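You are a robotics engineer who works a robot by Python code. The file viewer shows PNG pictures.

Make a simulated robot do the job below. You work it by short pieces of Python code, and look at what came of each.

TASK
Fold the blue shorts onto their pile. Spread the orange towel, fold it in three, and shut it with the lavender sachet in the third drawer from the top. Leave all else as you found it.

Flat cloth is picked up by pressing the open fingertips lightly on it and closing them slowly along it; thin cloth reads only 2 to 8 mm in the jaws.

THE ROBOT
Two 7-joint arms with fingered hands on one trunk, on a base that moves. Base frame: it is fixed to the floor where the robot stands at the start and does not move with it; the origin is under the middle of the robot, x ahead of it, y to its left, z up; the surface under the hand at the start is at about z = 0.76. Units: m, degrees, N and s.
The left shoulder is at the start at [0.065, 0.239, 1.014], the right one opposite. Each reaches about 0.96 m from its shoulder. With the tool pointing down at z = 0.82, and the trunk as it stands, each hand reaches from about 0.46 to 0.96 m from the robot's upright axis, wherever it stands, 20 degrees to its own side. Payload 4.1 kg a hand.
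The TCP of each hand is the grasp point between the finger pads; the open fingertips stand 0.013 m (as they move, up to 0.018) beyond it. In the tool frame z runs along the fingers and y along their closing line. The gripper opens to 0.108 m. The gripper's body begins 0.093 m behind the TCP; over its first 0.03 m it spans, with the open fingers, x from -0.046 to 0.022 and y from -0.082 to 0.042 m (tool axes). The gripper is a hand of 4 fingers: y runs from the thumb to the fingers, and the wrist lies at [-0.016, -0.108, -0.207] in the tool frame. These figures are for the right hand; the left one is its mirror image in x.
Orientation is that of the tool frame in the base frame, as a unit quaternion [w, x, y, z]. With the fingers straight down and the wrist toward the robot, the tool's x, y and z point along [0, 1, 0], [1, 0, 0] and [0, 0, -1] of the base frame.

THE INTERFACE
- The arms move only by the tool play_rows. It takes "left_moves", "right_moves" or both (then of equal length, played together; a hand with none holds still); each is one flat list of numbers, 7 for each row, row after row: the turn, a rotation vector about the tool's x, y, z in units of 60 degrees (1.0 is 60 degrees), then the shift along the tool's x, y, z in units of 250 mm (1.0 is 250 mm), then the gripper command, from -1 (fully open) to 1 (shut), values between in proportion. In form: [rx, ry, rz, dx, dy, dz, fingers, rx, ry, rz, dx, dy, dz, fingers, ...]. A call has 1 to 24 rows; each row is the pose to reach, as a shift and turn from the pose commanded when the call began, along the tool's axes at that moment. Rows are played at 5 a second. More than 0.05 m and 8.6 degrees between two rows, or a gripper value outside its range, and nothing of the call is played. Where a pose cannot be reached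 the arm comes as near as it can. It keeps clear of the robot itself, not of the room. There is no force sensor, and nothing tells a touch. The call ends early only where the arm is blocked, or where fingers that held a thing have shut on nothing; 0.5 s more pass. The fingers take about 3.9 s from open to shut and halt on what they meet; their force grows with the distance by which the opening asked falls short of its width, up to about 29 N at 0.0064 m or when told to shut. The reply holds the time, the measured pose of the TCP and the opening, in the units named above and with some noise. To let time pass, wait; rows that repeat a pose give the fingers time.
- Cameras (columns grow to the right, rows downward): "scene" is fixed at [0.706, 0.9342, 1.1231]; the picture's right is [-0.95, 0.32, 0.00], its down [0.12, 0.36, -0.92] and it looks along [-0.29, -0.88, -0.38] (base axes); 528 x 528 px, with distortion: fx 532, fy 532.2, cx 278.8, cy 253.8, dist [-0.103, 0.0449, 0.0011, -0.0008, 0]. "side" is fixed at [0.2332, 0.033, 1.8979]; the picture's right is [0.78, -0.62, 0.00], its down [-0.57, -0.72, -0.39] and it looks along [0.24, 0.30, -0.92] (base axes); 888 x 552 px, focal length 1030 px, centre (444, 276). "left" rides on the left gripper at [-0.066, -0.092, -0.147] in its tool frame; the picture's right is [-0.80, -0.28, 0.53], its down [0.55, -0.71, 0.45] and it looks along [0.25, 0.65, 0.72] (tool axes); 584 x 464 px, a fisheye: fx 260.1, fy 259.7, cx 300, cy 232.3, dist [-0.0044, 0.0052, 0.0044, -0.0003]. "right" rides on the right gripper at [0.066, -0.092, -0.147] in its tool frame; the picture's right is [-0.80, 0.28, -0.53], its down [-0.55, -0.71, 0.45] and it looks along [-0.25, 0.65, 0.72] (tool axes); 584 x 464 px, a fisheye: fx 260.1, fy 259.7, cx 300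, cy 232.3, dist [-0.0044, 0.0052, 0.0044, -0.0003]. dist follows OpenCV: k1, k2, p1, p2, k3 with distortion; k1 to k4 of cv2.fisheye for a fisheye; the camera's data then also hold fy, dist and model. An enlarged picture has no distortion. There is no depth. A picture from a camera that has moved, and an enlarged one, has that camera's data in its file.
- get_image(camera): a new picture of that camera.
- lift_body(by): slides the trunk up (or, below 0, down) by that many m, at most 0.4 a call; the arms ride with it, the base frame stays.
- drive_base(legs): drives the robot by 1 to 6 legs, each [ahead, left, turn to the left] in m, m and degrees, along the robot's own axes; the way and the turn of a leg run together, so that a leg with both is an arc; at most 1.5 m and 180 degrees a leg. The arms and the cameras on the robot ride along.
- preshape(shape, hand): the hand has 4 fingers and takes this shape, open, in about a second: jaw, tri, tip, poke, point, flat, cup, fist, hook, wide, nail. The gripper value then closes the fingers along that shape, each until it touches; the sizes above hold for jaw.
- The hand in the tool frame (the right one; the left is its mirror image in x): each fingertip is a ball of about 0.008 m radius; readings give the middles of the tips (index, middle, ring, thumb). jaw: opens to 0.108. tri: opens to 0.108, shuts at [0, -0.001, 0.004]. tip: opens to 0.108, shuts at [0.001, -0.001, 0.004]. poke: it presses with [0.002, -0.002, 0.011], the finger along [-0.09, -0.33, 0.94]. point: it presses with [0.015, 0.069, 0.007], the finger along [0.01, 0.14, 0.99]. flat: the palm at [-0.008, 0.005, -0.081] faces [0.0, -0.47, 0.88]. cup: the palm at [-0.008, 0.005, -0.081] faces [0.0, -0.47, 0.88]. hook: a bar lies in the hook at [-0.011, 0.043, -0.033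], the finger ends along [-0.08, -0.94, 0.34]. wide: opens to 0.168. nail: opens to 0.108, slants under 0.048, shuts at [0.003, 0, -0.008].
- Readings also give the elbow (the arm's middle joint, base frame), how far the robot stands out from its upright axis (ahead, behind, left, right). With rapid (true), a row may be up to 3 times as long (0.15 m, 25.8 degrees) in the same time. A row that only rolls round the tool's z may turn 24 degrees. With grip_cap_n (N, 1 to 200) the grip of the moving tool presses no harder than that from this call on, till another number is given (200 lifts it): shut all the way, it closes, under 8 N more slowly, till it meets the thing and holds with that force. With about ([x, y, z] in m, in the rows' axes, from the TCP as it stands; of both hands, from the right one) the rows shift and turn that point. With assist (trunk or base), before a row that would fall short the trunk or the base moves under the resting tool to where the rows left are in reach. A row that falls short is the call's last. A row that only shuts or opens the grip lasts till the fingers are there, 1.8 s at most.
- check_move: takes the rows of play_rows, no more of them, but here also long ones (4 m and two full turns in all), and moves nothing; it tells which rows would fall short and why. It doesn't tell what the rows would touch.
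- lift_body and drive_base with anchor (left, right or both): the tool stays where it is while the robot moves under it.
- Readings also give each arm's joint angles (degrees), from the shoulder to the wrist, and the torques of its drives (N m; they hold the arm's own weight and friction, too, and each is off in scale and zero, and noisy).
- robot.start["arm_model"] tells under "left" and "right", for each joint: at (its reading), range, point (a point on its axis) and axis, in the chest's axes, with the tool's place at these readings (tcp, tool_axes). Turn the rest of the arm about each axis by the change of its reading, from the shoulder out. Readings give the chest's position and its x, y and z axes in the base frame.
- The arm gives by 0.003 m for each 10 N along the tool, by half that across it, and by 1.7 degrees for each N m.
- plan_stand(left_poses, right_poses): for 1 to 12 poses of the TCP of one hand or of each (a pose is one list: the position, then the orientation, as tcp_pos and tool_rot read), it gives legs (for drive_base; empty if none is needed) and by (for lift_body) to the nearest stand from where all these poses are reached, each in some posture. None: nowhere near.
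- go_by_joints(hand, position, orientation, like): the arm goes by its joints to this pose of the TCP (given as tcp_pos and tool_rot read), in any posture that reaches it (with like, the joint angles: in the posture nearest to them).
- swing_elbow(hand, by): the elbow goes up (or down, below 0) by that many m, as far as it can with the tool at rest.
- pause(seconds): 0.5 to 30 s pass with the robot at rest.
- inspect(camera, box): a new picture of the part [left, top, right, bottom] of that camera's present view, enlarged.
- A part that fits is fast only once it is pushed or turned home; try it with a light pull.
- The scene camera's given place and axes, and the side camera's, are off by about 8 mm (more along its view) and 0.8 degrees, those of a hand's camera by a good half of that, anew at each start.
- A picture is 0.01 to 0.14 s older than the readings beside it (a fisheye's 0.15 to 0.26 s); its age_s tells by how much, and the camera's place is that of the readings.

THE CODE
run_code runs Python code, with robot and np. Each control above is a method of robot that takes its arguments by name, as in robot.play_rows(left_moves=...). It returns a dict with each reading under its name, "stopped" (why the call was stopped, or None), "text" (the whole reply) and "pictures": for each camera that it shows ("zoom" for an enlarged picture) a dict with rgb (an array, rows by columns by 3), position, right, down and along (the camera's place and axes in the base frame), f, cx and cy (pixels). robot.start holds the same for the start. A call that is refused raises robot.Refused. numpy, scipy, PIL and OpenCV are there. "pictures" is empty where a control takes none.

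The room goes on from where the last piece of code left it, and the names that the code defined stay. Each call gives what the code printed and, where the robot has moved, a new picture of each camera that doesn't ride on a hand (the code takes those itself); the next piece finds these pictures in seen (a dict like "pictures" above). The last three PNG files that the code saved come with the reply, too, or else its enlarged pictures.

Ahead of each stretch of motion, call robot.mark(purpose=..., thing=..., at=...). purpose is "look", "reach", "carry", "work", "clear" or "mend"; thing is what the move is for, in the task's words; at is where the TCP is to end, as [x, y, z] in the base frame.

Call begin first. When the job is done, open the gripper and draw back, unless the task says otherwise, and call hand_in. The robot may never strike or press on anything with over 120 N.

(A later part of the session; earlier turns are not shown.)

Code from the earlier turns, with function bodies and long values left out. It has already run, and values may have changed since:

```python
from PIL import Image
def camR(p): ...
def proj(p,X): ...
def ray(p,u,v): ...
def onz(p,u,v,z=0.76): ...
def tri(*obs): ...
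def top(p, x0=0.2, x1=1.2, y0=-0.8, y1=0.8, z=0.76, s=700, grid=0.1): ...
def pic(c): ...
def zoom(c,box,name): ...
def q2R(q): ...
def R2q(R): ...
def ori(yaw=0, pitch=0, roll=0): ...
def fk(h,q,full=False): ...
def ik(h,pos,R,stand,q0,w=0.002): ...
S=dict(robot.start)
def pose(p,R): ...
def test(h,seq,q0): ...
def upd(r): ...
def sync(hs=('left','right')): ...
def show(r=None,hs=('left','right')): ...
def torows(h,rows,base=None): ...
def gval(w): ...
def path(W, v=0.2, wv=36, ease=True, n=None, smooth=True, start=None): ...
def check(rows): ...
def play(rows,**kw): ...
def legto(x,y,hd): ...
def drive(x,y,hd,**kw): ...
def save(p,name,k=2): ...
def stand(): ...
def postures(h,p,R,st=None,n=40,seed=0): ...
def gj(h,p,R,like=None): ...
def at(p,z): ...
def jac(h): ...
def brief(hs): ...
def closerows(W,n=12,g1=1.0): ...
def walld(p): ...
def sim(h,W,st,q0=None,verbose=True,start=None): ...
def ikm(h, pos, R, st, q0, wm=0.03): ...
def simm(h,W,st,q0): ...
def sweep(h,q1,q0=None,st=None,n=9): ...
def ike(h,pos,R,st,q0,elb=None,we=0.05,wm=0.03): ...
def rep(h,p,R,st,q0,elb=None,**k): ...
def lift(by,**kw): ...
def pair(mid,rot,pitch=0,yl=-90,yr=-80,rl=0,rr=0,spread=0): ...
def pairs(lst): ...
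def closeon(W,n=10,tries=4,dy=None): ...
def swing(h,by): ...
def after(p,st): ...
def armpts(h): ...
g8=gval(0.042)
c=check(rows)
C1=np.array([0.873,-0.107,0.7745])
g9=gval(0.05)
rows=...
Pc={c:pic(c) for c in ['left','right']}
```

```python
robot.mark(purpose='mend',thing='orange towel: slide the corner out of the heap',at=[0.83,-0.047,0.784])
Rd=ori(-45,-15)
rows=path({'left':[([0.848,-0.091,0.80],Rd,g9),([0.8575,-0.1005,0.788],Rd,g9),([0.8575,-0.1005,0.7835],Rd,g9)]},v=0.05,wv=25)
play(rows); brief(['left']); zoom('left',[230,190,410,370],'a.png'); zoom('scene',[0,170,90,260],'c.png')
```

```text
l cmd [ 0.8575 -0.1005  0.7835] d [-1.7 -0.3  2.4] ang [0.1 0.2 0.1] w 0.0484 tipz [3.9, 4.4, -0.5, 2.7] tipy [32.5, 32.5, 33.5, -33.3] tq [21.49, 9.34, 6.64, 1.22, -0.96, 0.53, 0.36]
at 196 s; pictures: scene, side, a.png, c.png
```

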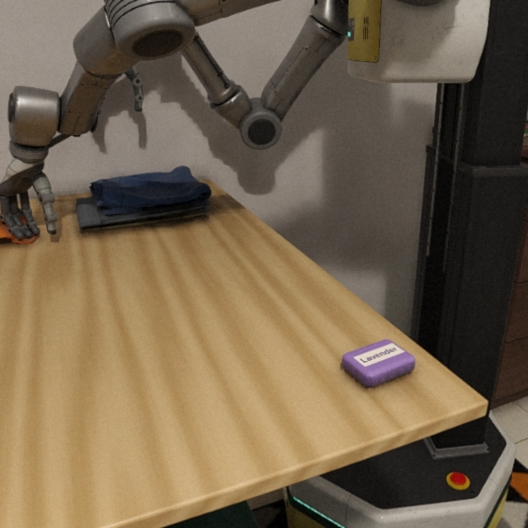

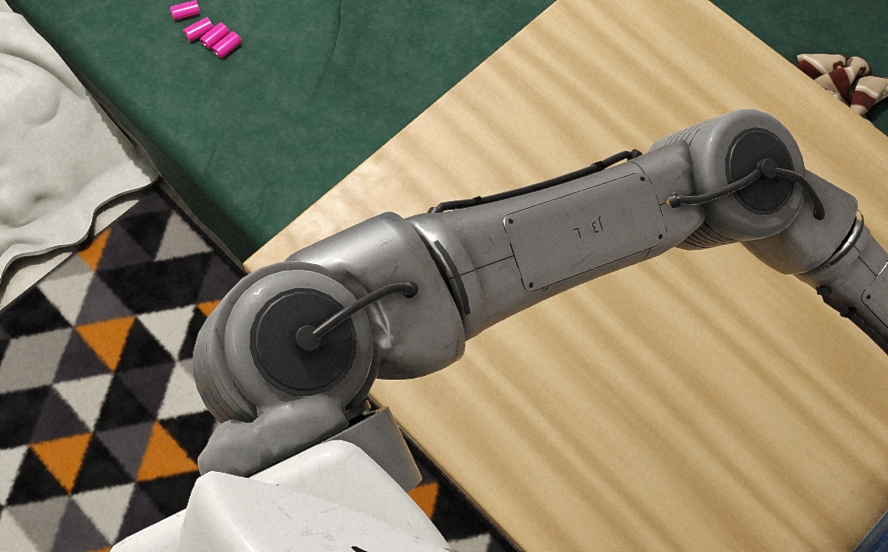

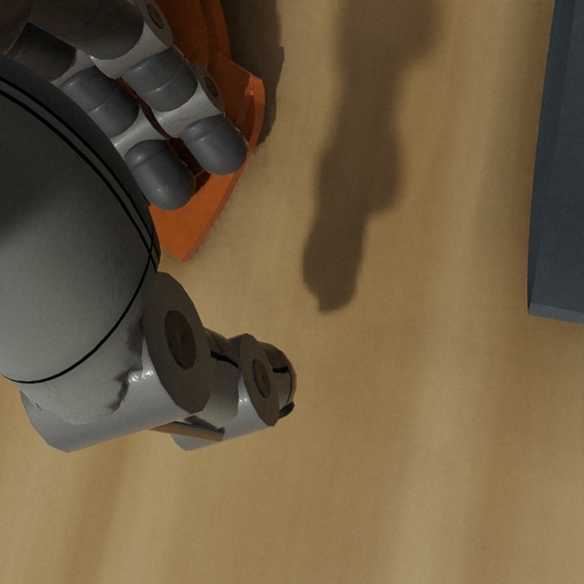

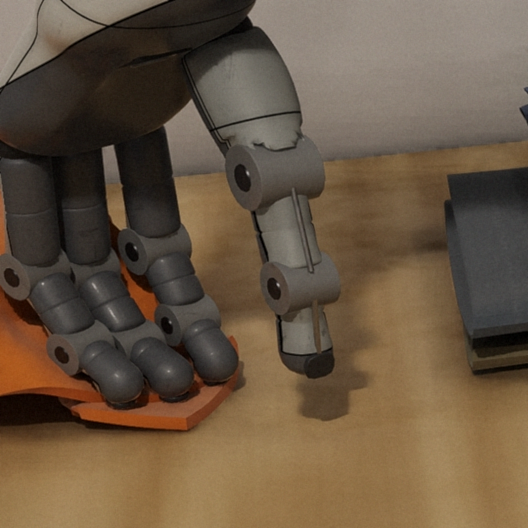

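```python
rows=path({'left':[([0.828,-0.04,0.7835],Rd,g9)]},v=0.05)
rows['left']+=path({'left':[([0.83,-0.042,0.797],ori(-45,-11),g9),([0.845,-0.045,0.82],ori(-45,3),g9)]},v=0.07,wv=25,start={'left':rows['left'][-1]})['left']
play(rows); brief(['left'])
Pc={c:pic(c) for c in ['left','right']}
ta2=zoom('left',[230,170,410,350],'a.png');top(Pc['left'],x0=0.76,x1=1.08,y0=-0.2,y1=0.05,z=0.768,s=2400,grid=0.025).save('b.png'); zoom('scene',[0,170,90,260],'c.png')
```

```text
l cmd [ 0.845 -0.045  0.82 ] d [-1.3 -0.4  0.8] ang [0.2 0.1 0. ] w 0.0489 tipz [3.9, 4.4, -0.5, 2.7] tipy [32.5, 32.5, 33.5, -33.3] tq [21.02, 11.01, 9.62, 1.18, -1.47, 0.63, 0.34]
at 199 s; pictures: scene, side, a.png, b.png, c.png
```

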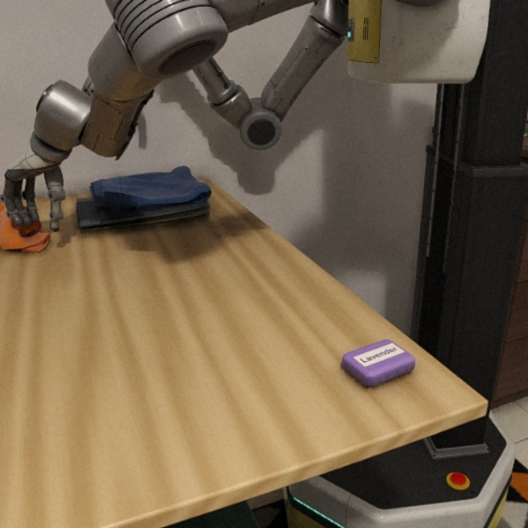

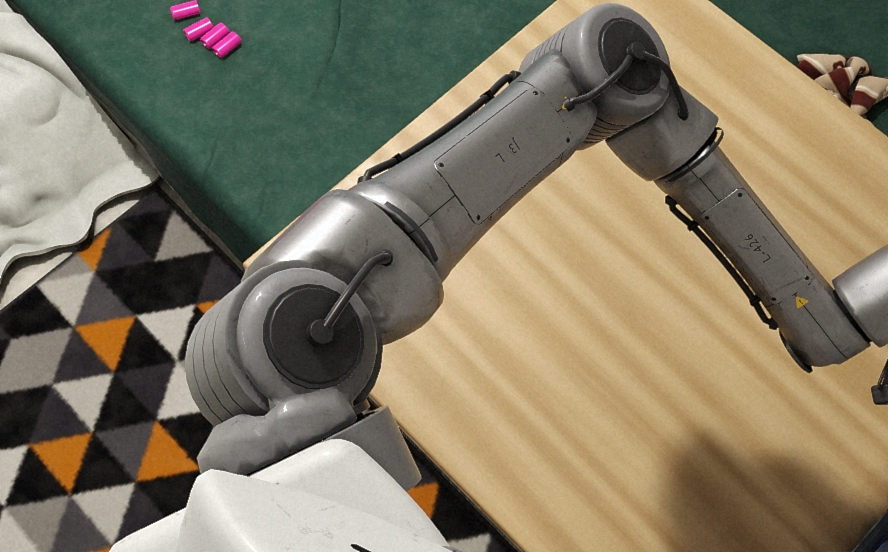

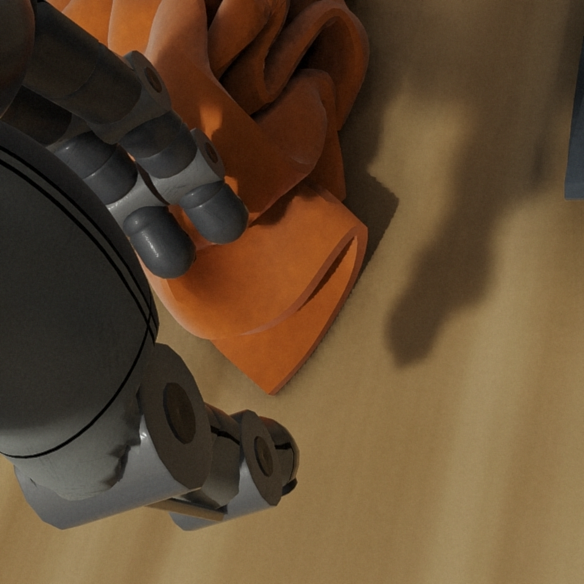

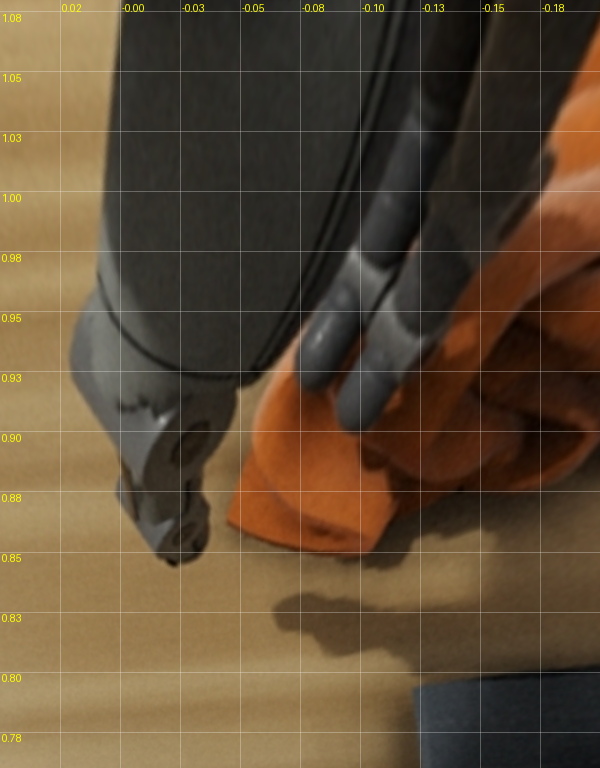

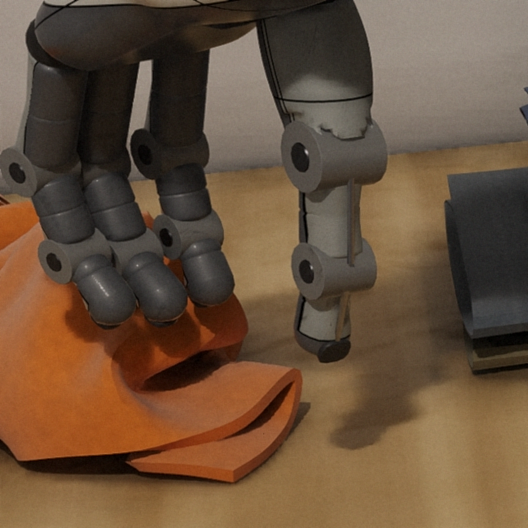

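```python
robot.mark(purpose='reach',thing='orange towel, corner',at=[0.876,-0.062,0.776])
g10=gval(0.056);C1=np.array([0.876,-0.062,0.7755])
rows=path({'left':[([0.872,-0.058,0.80],ori(-50,7),g10),(C1,ori(-50,7),g10)]},v=0.07)
play(rows); brief(['left']); zoom('scene',[0,180,90,270],'a.png')
robot.mark(purpose='work',thing='orange towel: pinch its corner',at=C1.tolist())
closeon({'left':(C1+[0,0,-0.001],ori(-50,6))},n=12); brief(['left']); zoom('left',[230,190,410,370],'b.png'); zoom('scene',[0,180,90,270],'c.png')
```

```text
l cmd [ 0.876  -0.062   0.7755] d [-0.1 -0.5  5.1] ang [-0.3 -0.  -0.2] w 0.054 tipz [4.2, 4.0, -0.9, 3.4] tipy [33.6, 36.2, 35.8, -35.2] tq [18.08, 10.68, 6.55, 0.99, -0.66, -0.04, 0.18]
l cmd [ 0.876  -0.062   0.7745] d [ 0.7 -1.2  6.8] ang [-0.4 -0.4 -0.2] w 0.0092 tipz [3.4, 3.3, 0.5, -0.7] tipy [14.2, 13.2, 9.0, -1.2] tq [16.2, 9.37, 4.72, 0.74, -0.1, -0.35, 0.01]
at 206 s; pictures: scene, side, a.png, b.png, c.png
```

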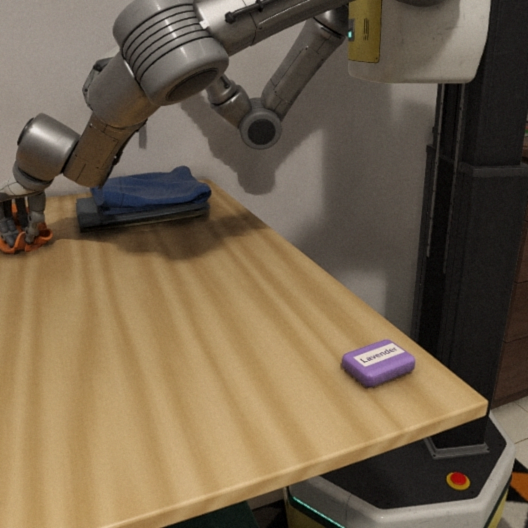

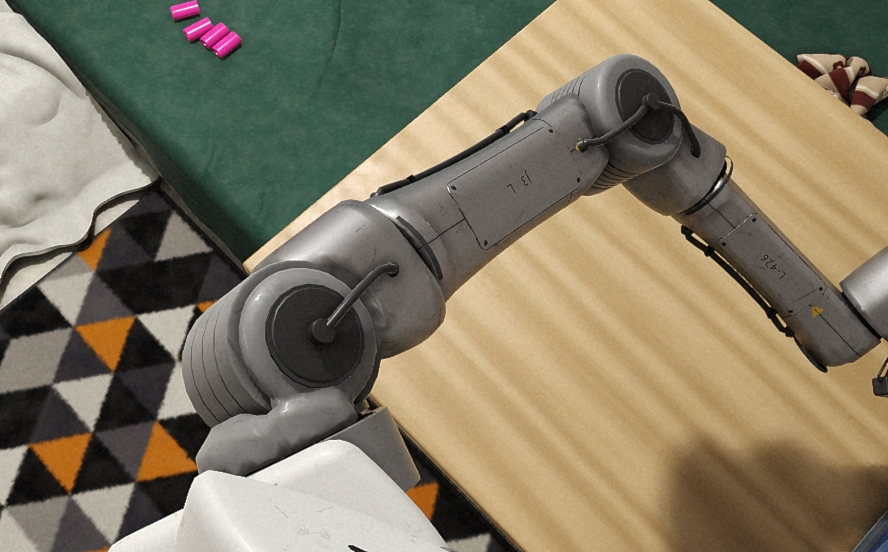

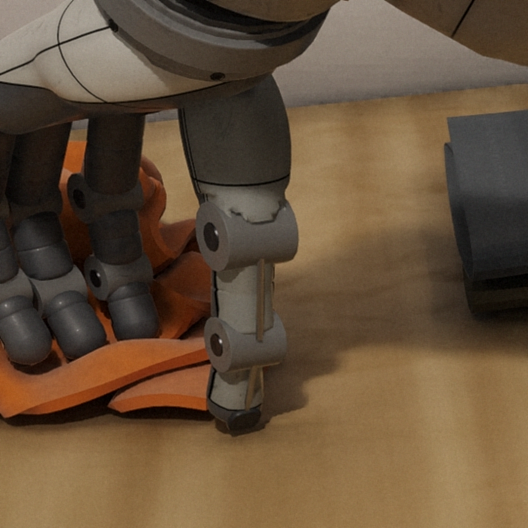

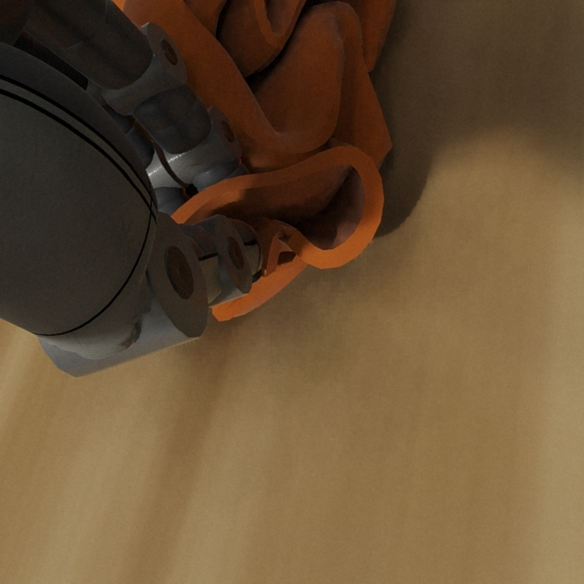

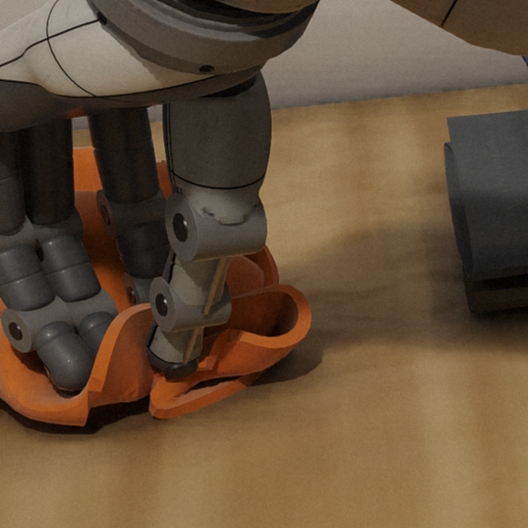

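```python
robot.mark(purpose='work',thing='orange towel: lift it to hang out',at=[0.78,0.13,1.36])
rows=path({'left':[([0.874,-0.055,0.84],ori(-50,3),1),([0.86,0.0,1.1],ori(-45,0),1),([0.78,0.13,1.36],ori(-35,0),1)]},v=0.2)
c=check(rows)
if 'short' not in c['text']:
    play(rows); show()
    Pc={c:pic(c) for c in ['left','right']};save(Pc['right'],'a.png');save(Pc['left'],'b.png')
```

```text
18 rows: every row is in reach
left fingertips at the last pose, as now bent (base frame): [[0.782, 0.113, 1.357], [0.794, 0.131, 1.358], [0.801, 0.148, 1.361], [0.776, 0.128, 1.362]]
t 210.0 stopped None base [0.1348, 0.0663, -11.6] chest [0.1463, 0.0502, 1.2459]
  left [0.7787 0.1295 1.3609] cmd [0.78 0.13 1.36] dang 0.26 w 0.0 q [123.4, 77.7, -88.1, 111.3, 104.8, -66.8, 38.8] elb [0.496, 0.496, 1.483]
    tips [[-0.0163, 0.0081, 0.0037], [0.0102, 0.0101, 0.0049], [0.0268, 0.0019, 0.0002], [-0.0035, 0.0004, 0.0017]] tq [15.43, -1.06, 8.51, -2.88, -1.62, 0.86, 0.33]
  right [ 0.6865 -0.3161  0.9805] cmd [ 0.6867 -0.3155  0.9804] dang 0.0 w 0.0764 q [27.8, 15.3, -3.6, 122.0, 18.6, -108.2, 10.2] elb [0.349, -0.309, 0.931]
    tips [[0.009, 0.0445, 0.0037], [-0.0095, 0.0451, 0.0031], [-0.0282, 0.0445, -0.0001], [-0.0052, -0.0456, 0.0034]] tq [15.29, 4.52, 3.14, 7.27, -0.76, 0.97, 0.22]
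at 210 s; pictures: scene, side, a.png, b.png
```

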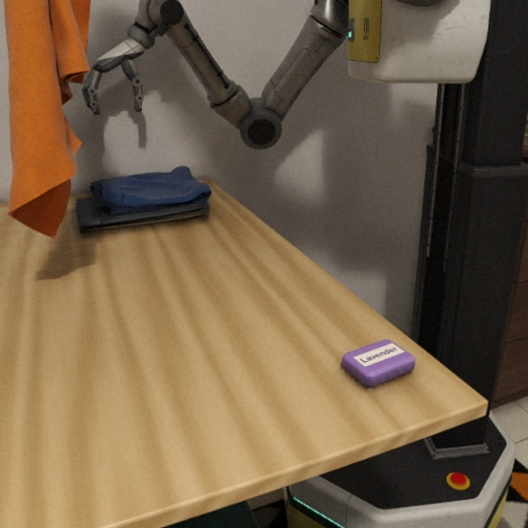

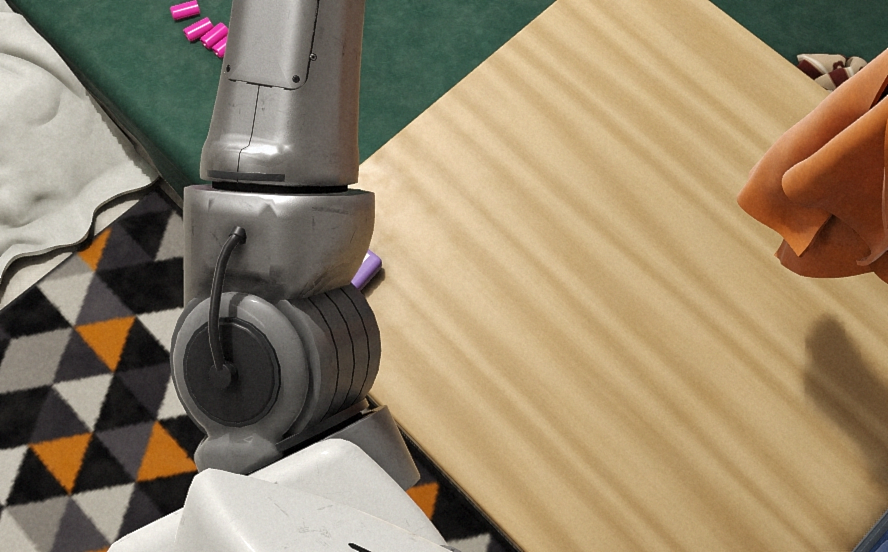

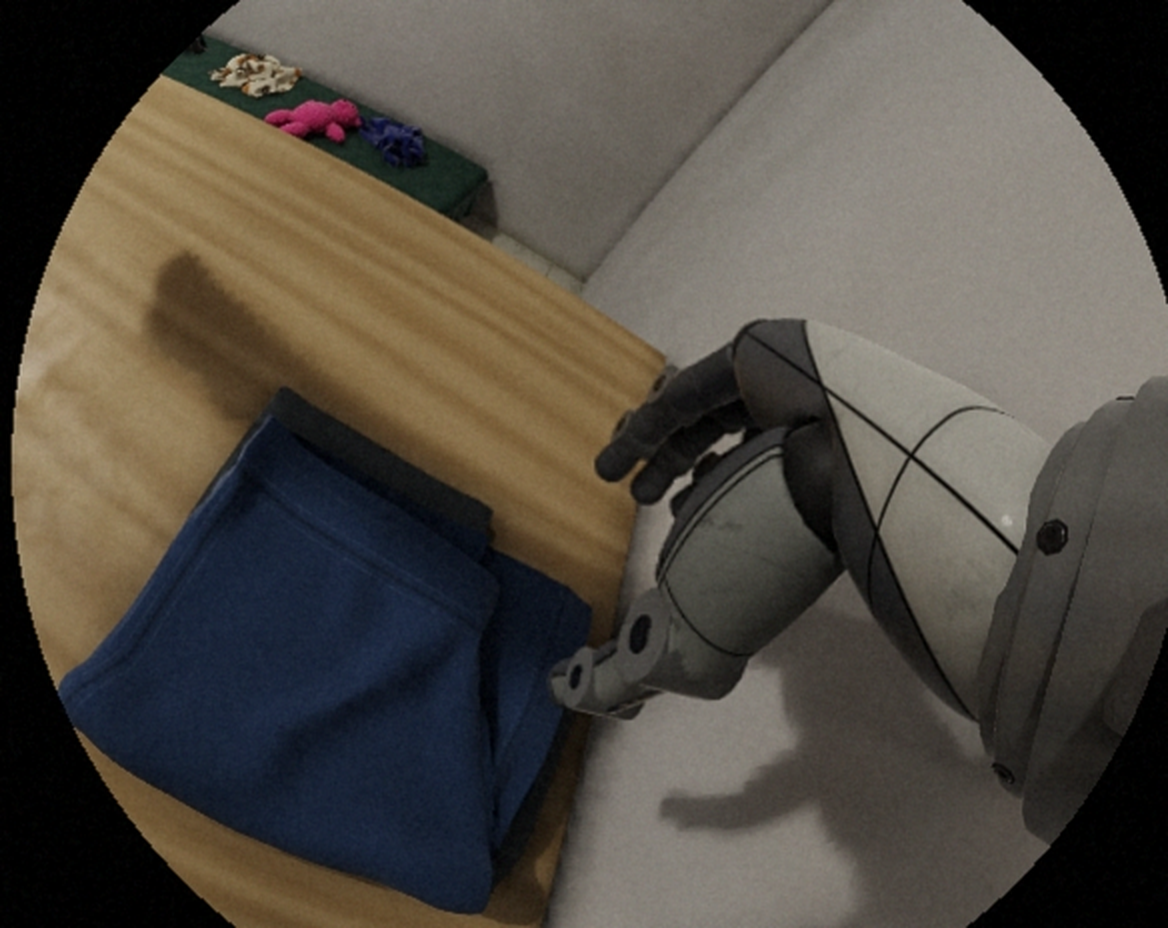

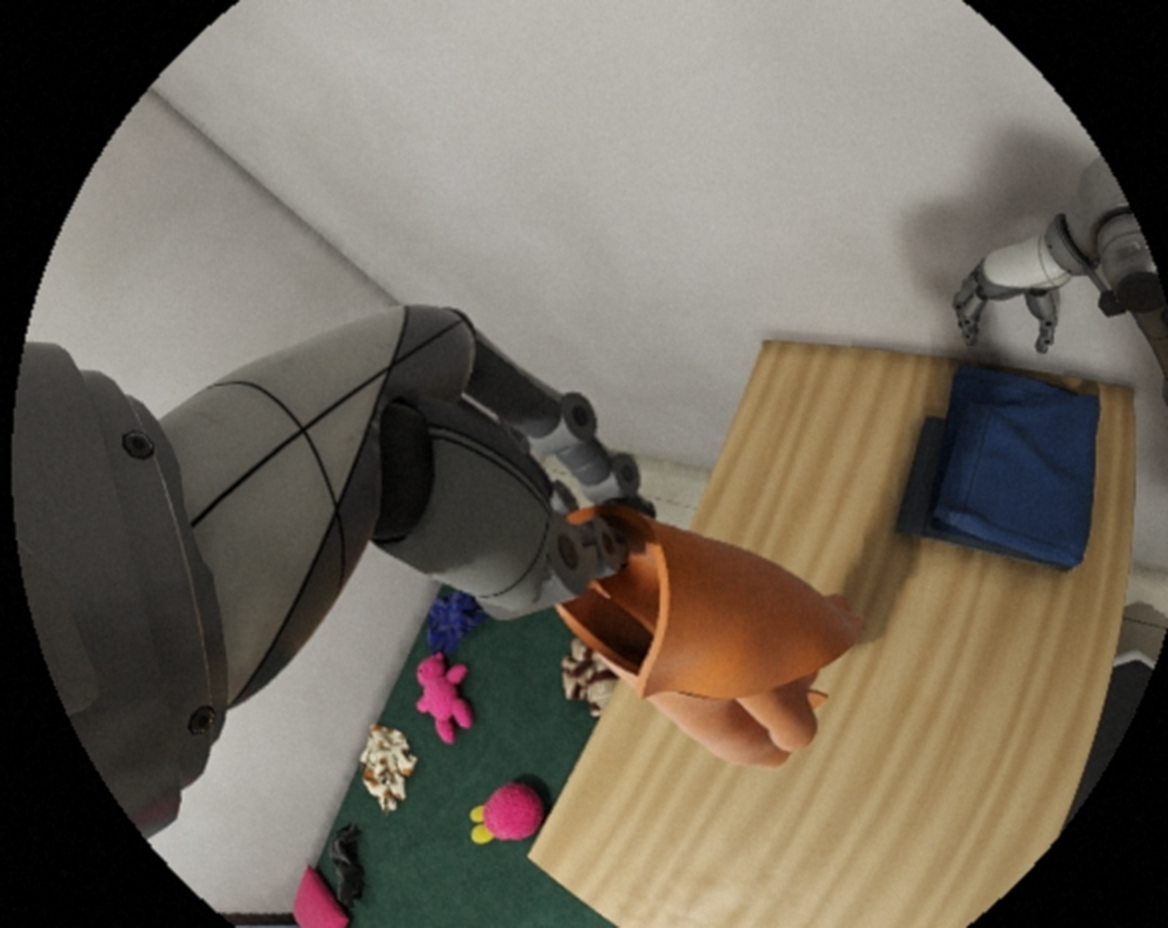

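```python
h1=zoom('scene',[0,0,130,130],'a.png');h2=zoom('scene',[0,110,140,250],'b.png');h3=zoom('side',[700,40,888,300],'c.png');h4=robot.inspect(camera='left',box=[260,230,450,420])['pictures']['zoom']
```

```text
at 214 s; pictures: a.png, b.png, c.png
```

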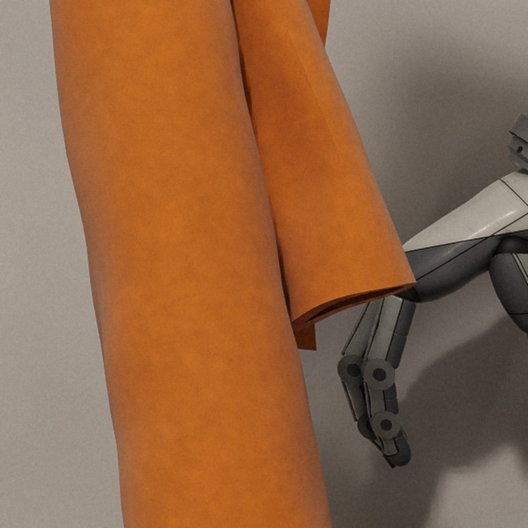

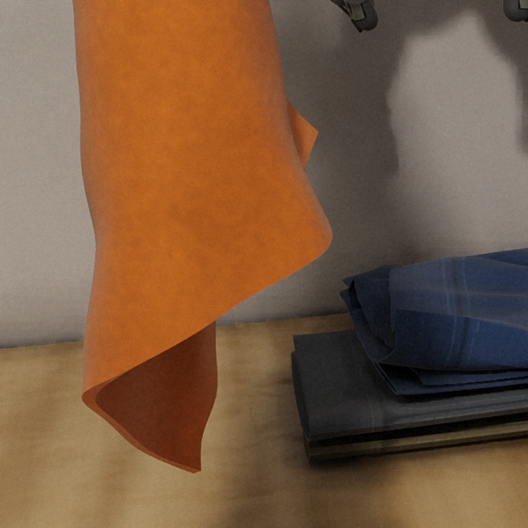

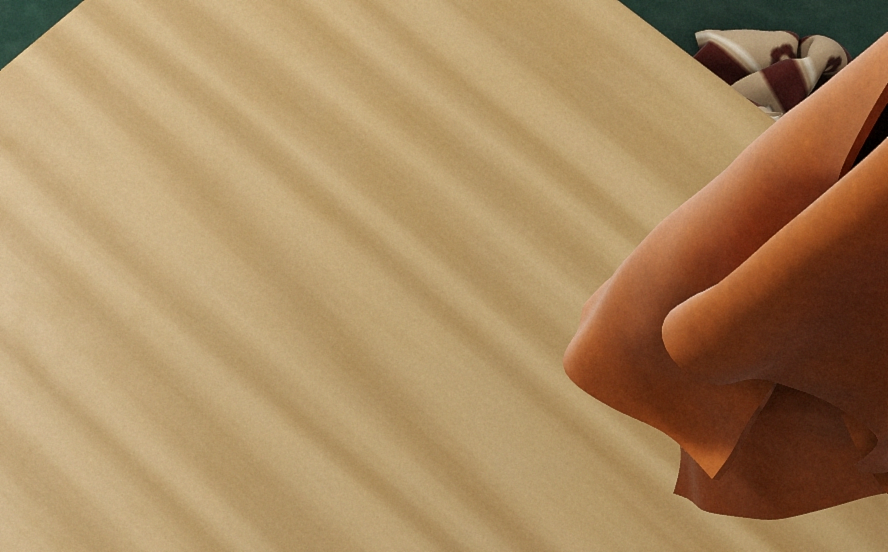

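```python
Image.fromarray(h4['rgb']).save('d.png')
```

```text
at 214 s; pictures: d.png
```

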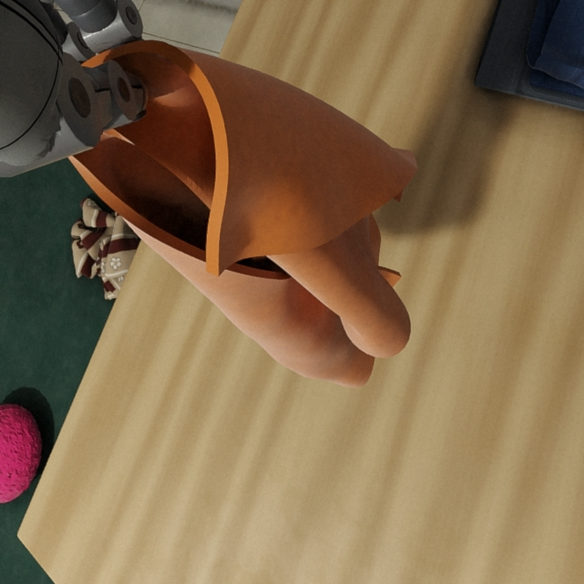

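```python
Pc['side']=pic('side');Pc['scene']=pic('scene')
print('C2',tri((h2,318,130),(h4,400,277)),tri((h2,318,130),(h3,716,478)),tri((h2,318,130),(h4,400,277),(h3,716,478)))
print('C3',tri((h2,200,470),(h3,674,492)))
print('bend',tri((h2,330,245),(h3,566,372)),tri((h2,330,245),(h4,365,383)))
print('C4',tri((h1,316,350),(h4,402,198)))
print('pleat tip',tri((h1,415,283),(h4,405,330)),tri((h1,415,283),(h3,665,335)))
print('C1',onz(h4,215,275,1.33))
h5=zoom('left',[370,310,440,390],'a.png');h6=zoom('side',[760,190,860,290],'b.png');h7=zoom('scene',[45,105,105,195],'c.png')
```

```text
C2 (array([0.74082804, 0.12760305, 0.98737272]), [0.008645886732167608, 0.00864588673216747]) (array([0.73946074, 0.12381191, 0.98940405]), [0.00810974210710031, 0.00810974210710013]) (array([0.74303324, 0.12571555, 0.9890848 ]), [0.011206100701022244, 0.00649195240677365, 0.005584724531750281])
C3 (array([0.79744874, 0.14491798, 0.85732556]), [0.0031082181667131284, 0.003108218166713058])
bend (array([0.7384374 , 0.2089708 , 0.96235172]), [0.008391557567366602, 0.008391557567366776]) (array([0.73919595, 0.21132056, 0.96001958]), [0.00828888075456424, 0.008288880754564344])
C4 (array([0.7441633 , 0.08026495, 1.06380987]), [0.010138660856667949, 0.01013866085666767])
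pleat tip (array([0.7080935 , 0.15347016, 1.09018687]), [0.012036457512167847, 0.012036457512167925]) (array([0.70586464, 0.17039801, 1.09508145]), [0.011066319339232862, 0.011066319339232673])
C1 [0.73921801 0.15544979 1.33      ]
at 218 s; pictures: a.png, b.png, c.png
```

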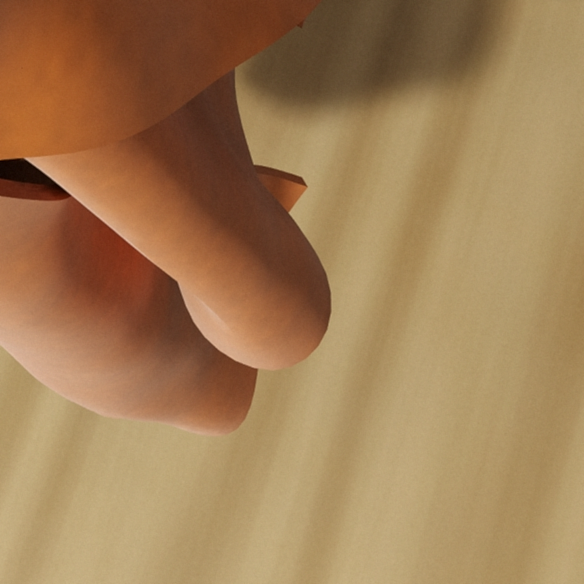

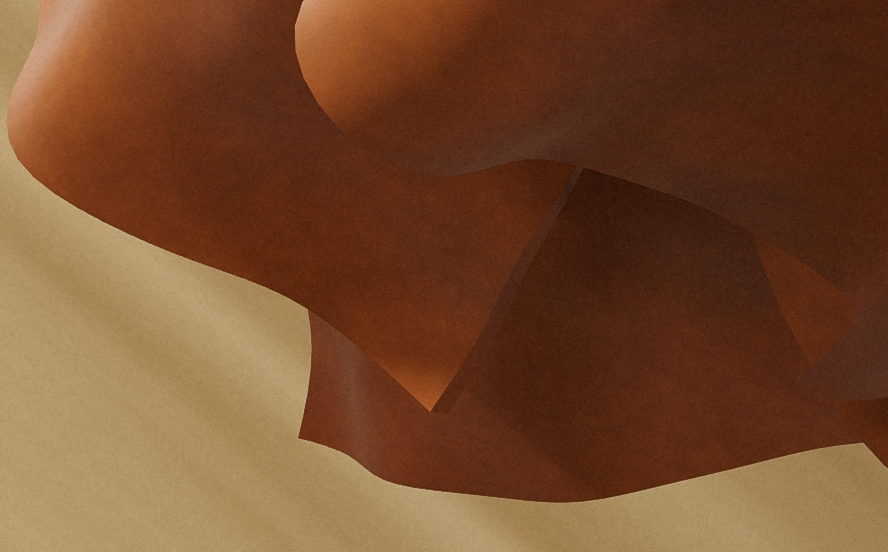

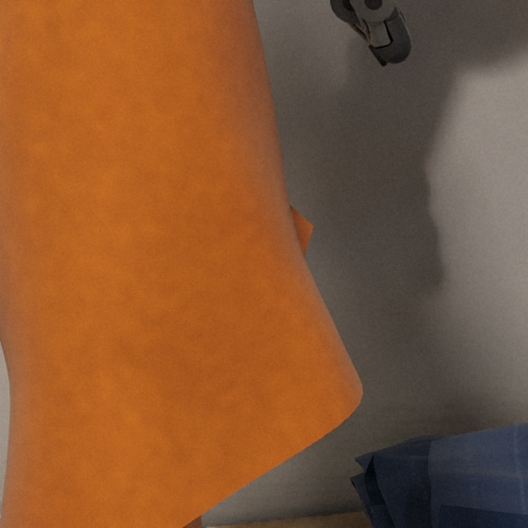

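```python
robot.mark(purpose='reach',thing='orange towel, second corner of the long edge',at=[0.752,0.15,1.003])
g11=gval(0.05)
rows=path({'right':[([0.72,-0.15,1.0],ori(0,0,42),g11),([0.745,0.02,1.0],ori(0,0,85),g11)]},v=0.16)
c=check(rows)
if 'short' not in c['text']:
    play(rows); show(); print(walld(S['right_elbow']))
    Pd={c:pic(c) for c in ['left','right']};save(Pd['right'],'a.png')
    r1=zoom('right',[210,170,390,350],'b.png');l1=zoom('left',[350,280,460,390],'c.png')
```

```text
14 rows: every row is in reach
right fingertips at the last pose, as now bent (base frame): [[0.788, 0.024, 1.009], [0.789, 0.023, 0.991], [0.789, 0.017, 0.972], [0.699, 0.022, 0.995]]
t 221.1 stopped None base [0.1348, 0.0663, -11.6] chest [0.1462, 0.0508, 1.2472]
  left [0.7787 0.1295 1.361 ] cmd [0.78 0.13 1.36] dang 0.32 w 0.0 q [123.3, 77.6, -88.2, 111.4, 104.7, -66.7, 38.9] elb [0.497, 0.495, 1.484]
    tips [[-0.0115, 0.0115, 0.0067], [0.0105, 0.0089, 0.0036], [0.0268, 0.0019, 0.0002], [-0.0035, 0.0004, 0.0017]] tq [15.02, 0.3, 8.69, -2.84, -1.85, 1.05, 0.32]
  right [0.7447 0.019  1.0009] cmd [0.745 0.02  1.   ] dang 0.18 w 0.0501 q [21.4, 11.6, -25.4, 108.3, 62.5, -41.8, 52.5] elb [0.312, -0.272, 0.902]
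    tips [[0.0097, 0.033, 0.0039], [-0.0097, 0.0335, 0.0037], [-0.0279, 0.0325, -0.0001], [-0.0028, -0.0327, 0.0029]] tq [14.05, -1.06, 4.75, 9.34, -0.32, 1.24, 0.06]
0.2223459244532803
at 221 s; pictures: scene, side, a.png, b.png, c.png
```

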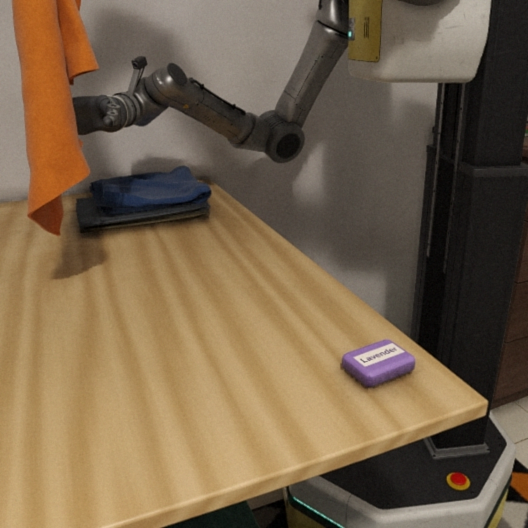

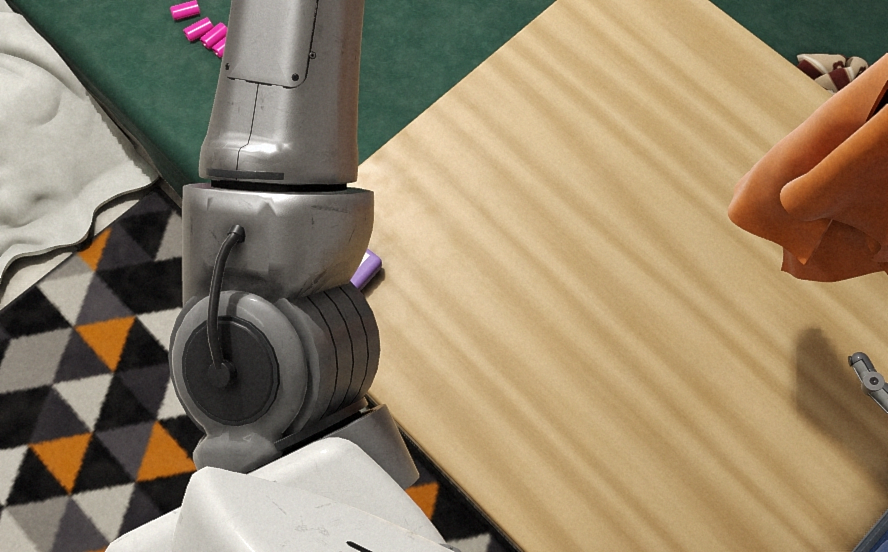

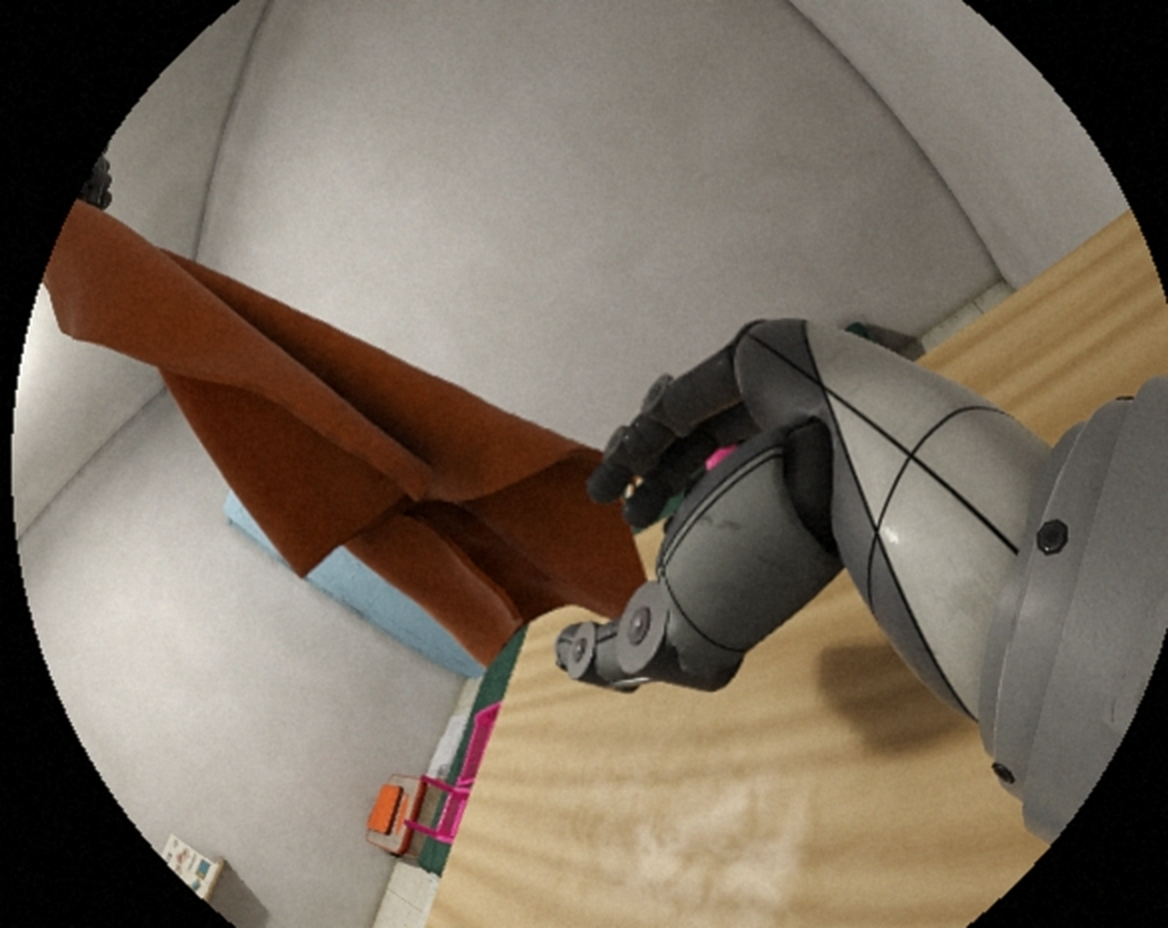

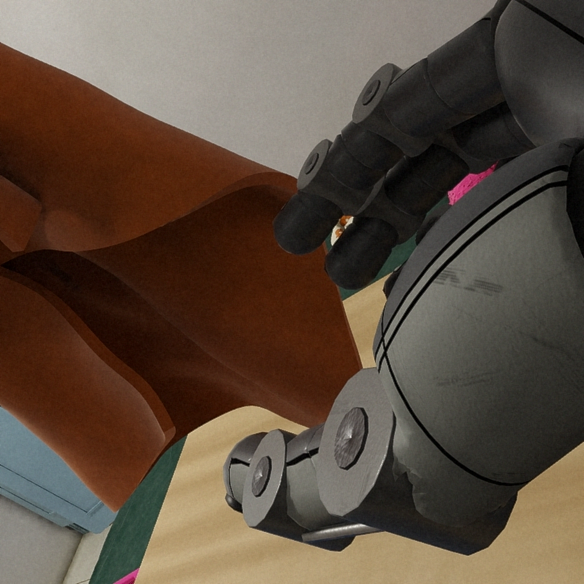

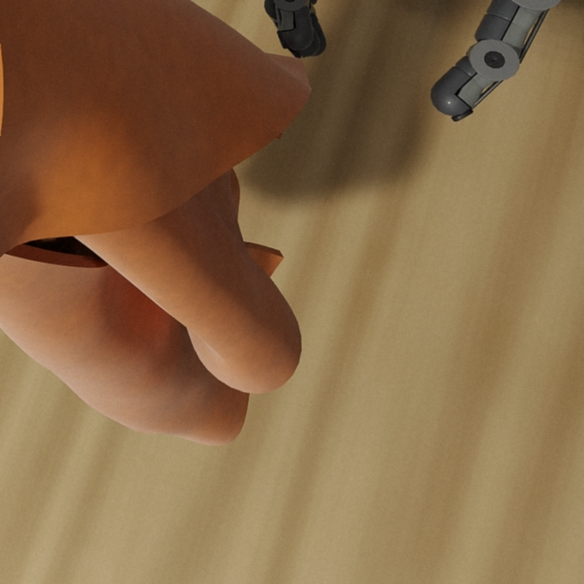

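```python
print('C2',tri((r1,172,438),(l1,283,257)))
print('bend',tri((r1,118,510),(l1,235,440)))
import time
def orange(p):
    a=p['rgb'].astype(int); return (a[...,0]>1.7*a[...,1])&(a[...,0]>3.0*a[...,2])&(a[...,0]>60)
for i in range(8):
    r=robot.get_image(camera='scene'); m=orange(r['pictures']['scene']); ys,xs=np.nonzero(m[120:240,:120]); print(round(xs.mean(),1),end=' ')
    time.sleep(0.15)
r1=zoom('right',[210,170,390,350],'b.png');l1=zoom('left',[350,280,460,390],'c.png')
```

```text
C2 (array([0.75402526, 0.12278548, 0.97731999]), [0.0013869517664863063, 0.0013869517664863967])
bend (array([0.74779323, 0.20914332, 0.95211571]), [0.0001306433850960024, 0.00013064338509588273])
52.5 52.5 52.4 52.5 52.5 52.5 52.4 52.5
at 221 s; pictures: b.png, c.png
```

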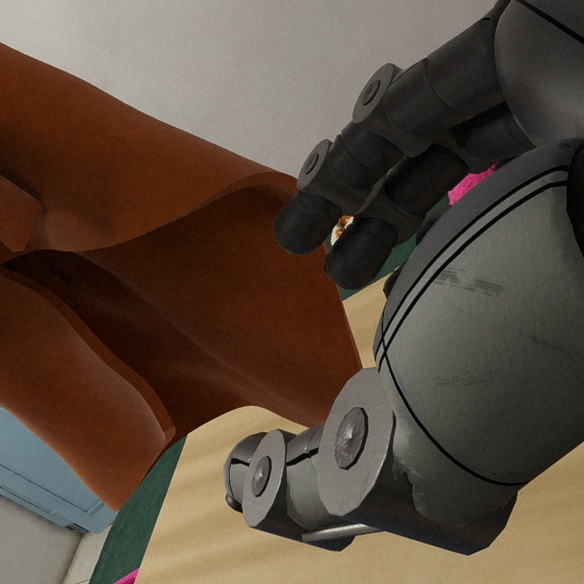

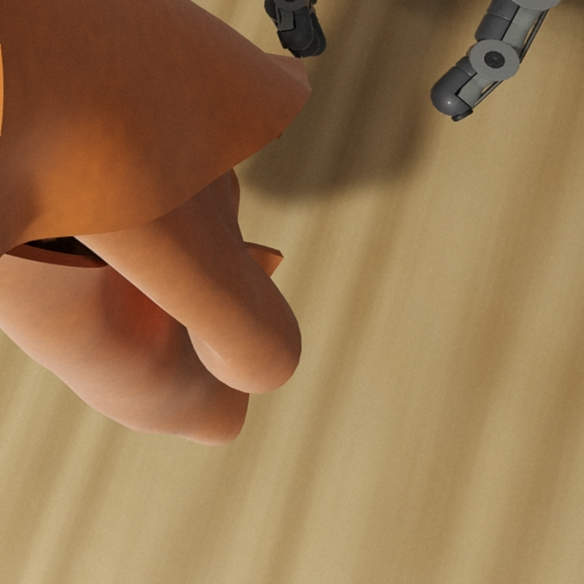

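```python
s1=zoom('side',[760,190,888,300],'a.png')
print(tri((r1,285,175),(l1,303,62)),tri((r1,285,175),(l1,311,90)),tri((r1,20,250),(l1,281,137)))
for uv in [(100,250),(200,205),(285,175),(325,270)]:
    d=ray(r1,*uv); print(uv,[(r1['position']+d*(y-r1['position'][1])/d[1]).round(3).tolist() for y in [0.04,0.07,0.1]])
for uv in [(20,275),(80,320),(130,375)]:
    d=ray(r1,*uv); print('edge',uv,[(r1['position']+d*(y-r1['position'][1])/d[1]).round(3).tolist() for y in [0.125,0.135]])
```

```text
(array([0.7828564 , 0.02925389, 1.01498053]), [0.011983196899123971, 0.011983196899123819]) (array([0.78043645, 0.03568937, 1.01267843]), [0.018333263292159695, 0.018333263292159507]) (array([0.75897094, 0.07962285, 1.06111507]), [0.0002960596579220247, 0.00029605965792187366])
(100, 250) [[0.75, 0.04, 1.049], [0.768, 0.07, 1.043], [0.786, 0.1, 1.038]]
(200, 205) [[0.78, 0.04, 1.031], [0.803, 0.07, 1.022], [0.827, 0.1, 1.014]]
(285, 175) [[0.809, 0.04, 1.011], [0.838, 0.07, 0.998], [0.867, 0.1, 0.986]]
(325, 270) [[0.788, 0.04, 0.986], [0.813, 0.07, 0.969], [0.838, 0.1, 0.953]]
edge (20, 275) [[0.775, 0.125, 1.052], [0.78, 0.135, 1.051]]
edge (80, 320) [[0.773, 0.125, 1.027], [0.777, 0.135, 1.024]]
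edge (130, 375) [[0.765, 0.125, 1.001], [0.77, 0.135, 0.998]]
at 221 s; pictures: a.png
```

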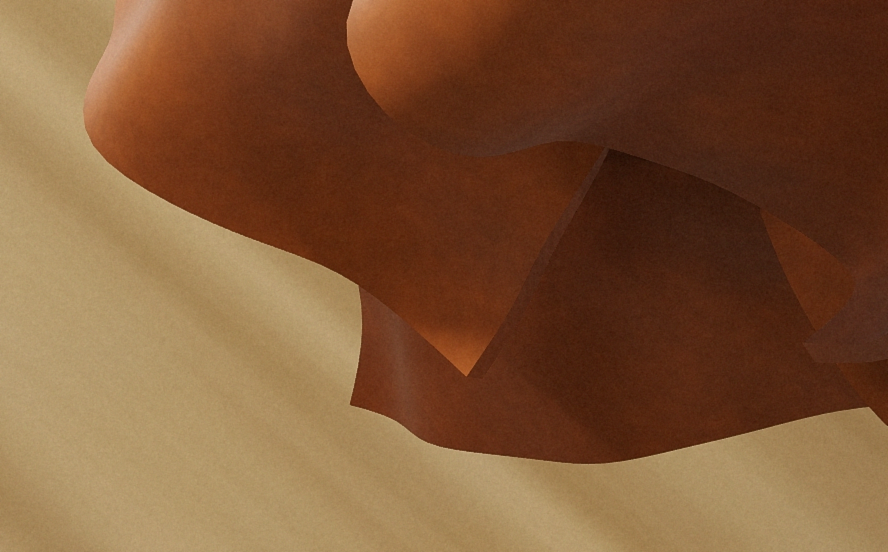

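```python
C2g=np.array([0.759,0.152,0.989]);Rg=ori(-22,0,88);za_=Rg.apply([0,0,1])
g12=gval(0.046)
rows=path({'right':[(C2g-0.075*za_,Rg,g12),(C2g,Rg,g12)]},v=0.1,wv=30)
c=check(rows)
if 'short' not in c['text']:
    play(rows); brief(['right'])
    r1=zoom('right',[210,180,390,360],'b.png');l1=zoom('left',[350,280,460,390],'c.png');zoom('side',[720,150,888,330],'a.png')
```

```text
10 rows: every row is in reach
right fingertips at the last pose, as now bent (base frame): [[0.79, 0.143, 0.998], [0.79, 0.143, 0.979], [0.789, 0.139, 0.961], [0.729, 0.167, 0.986]]
r cmd [0.759 0.152 0.989] d [-0.9  0.  -0.2] ang [ 0.3  0.  -0.1] w 0.0469 tipz [4.3, 3.3, 1.0, 3.7] tipy [30.6, 31.0, 30.5, -30.4] tq [12.32, -8.21, 3.79, 10.41, -1.16, 0.99, 0.07]
at 226 s; pictures: scene, side, b.png, c.png, a.png
```

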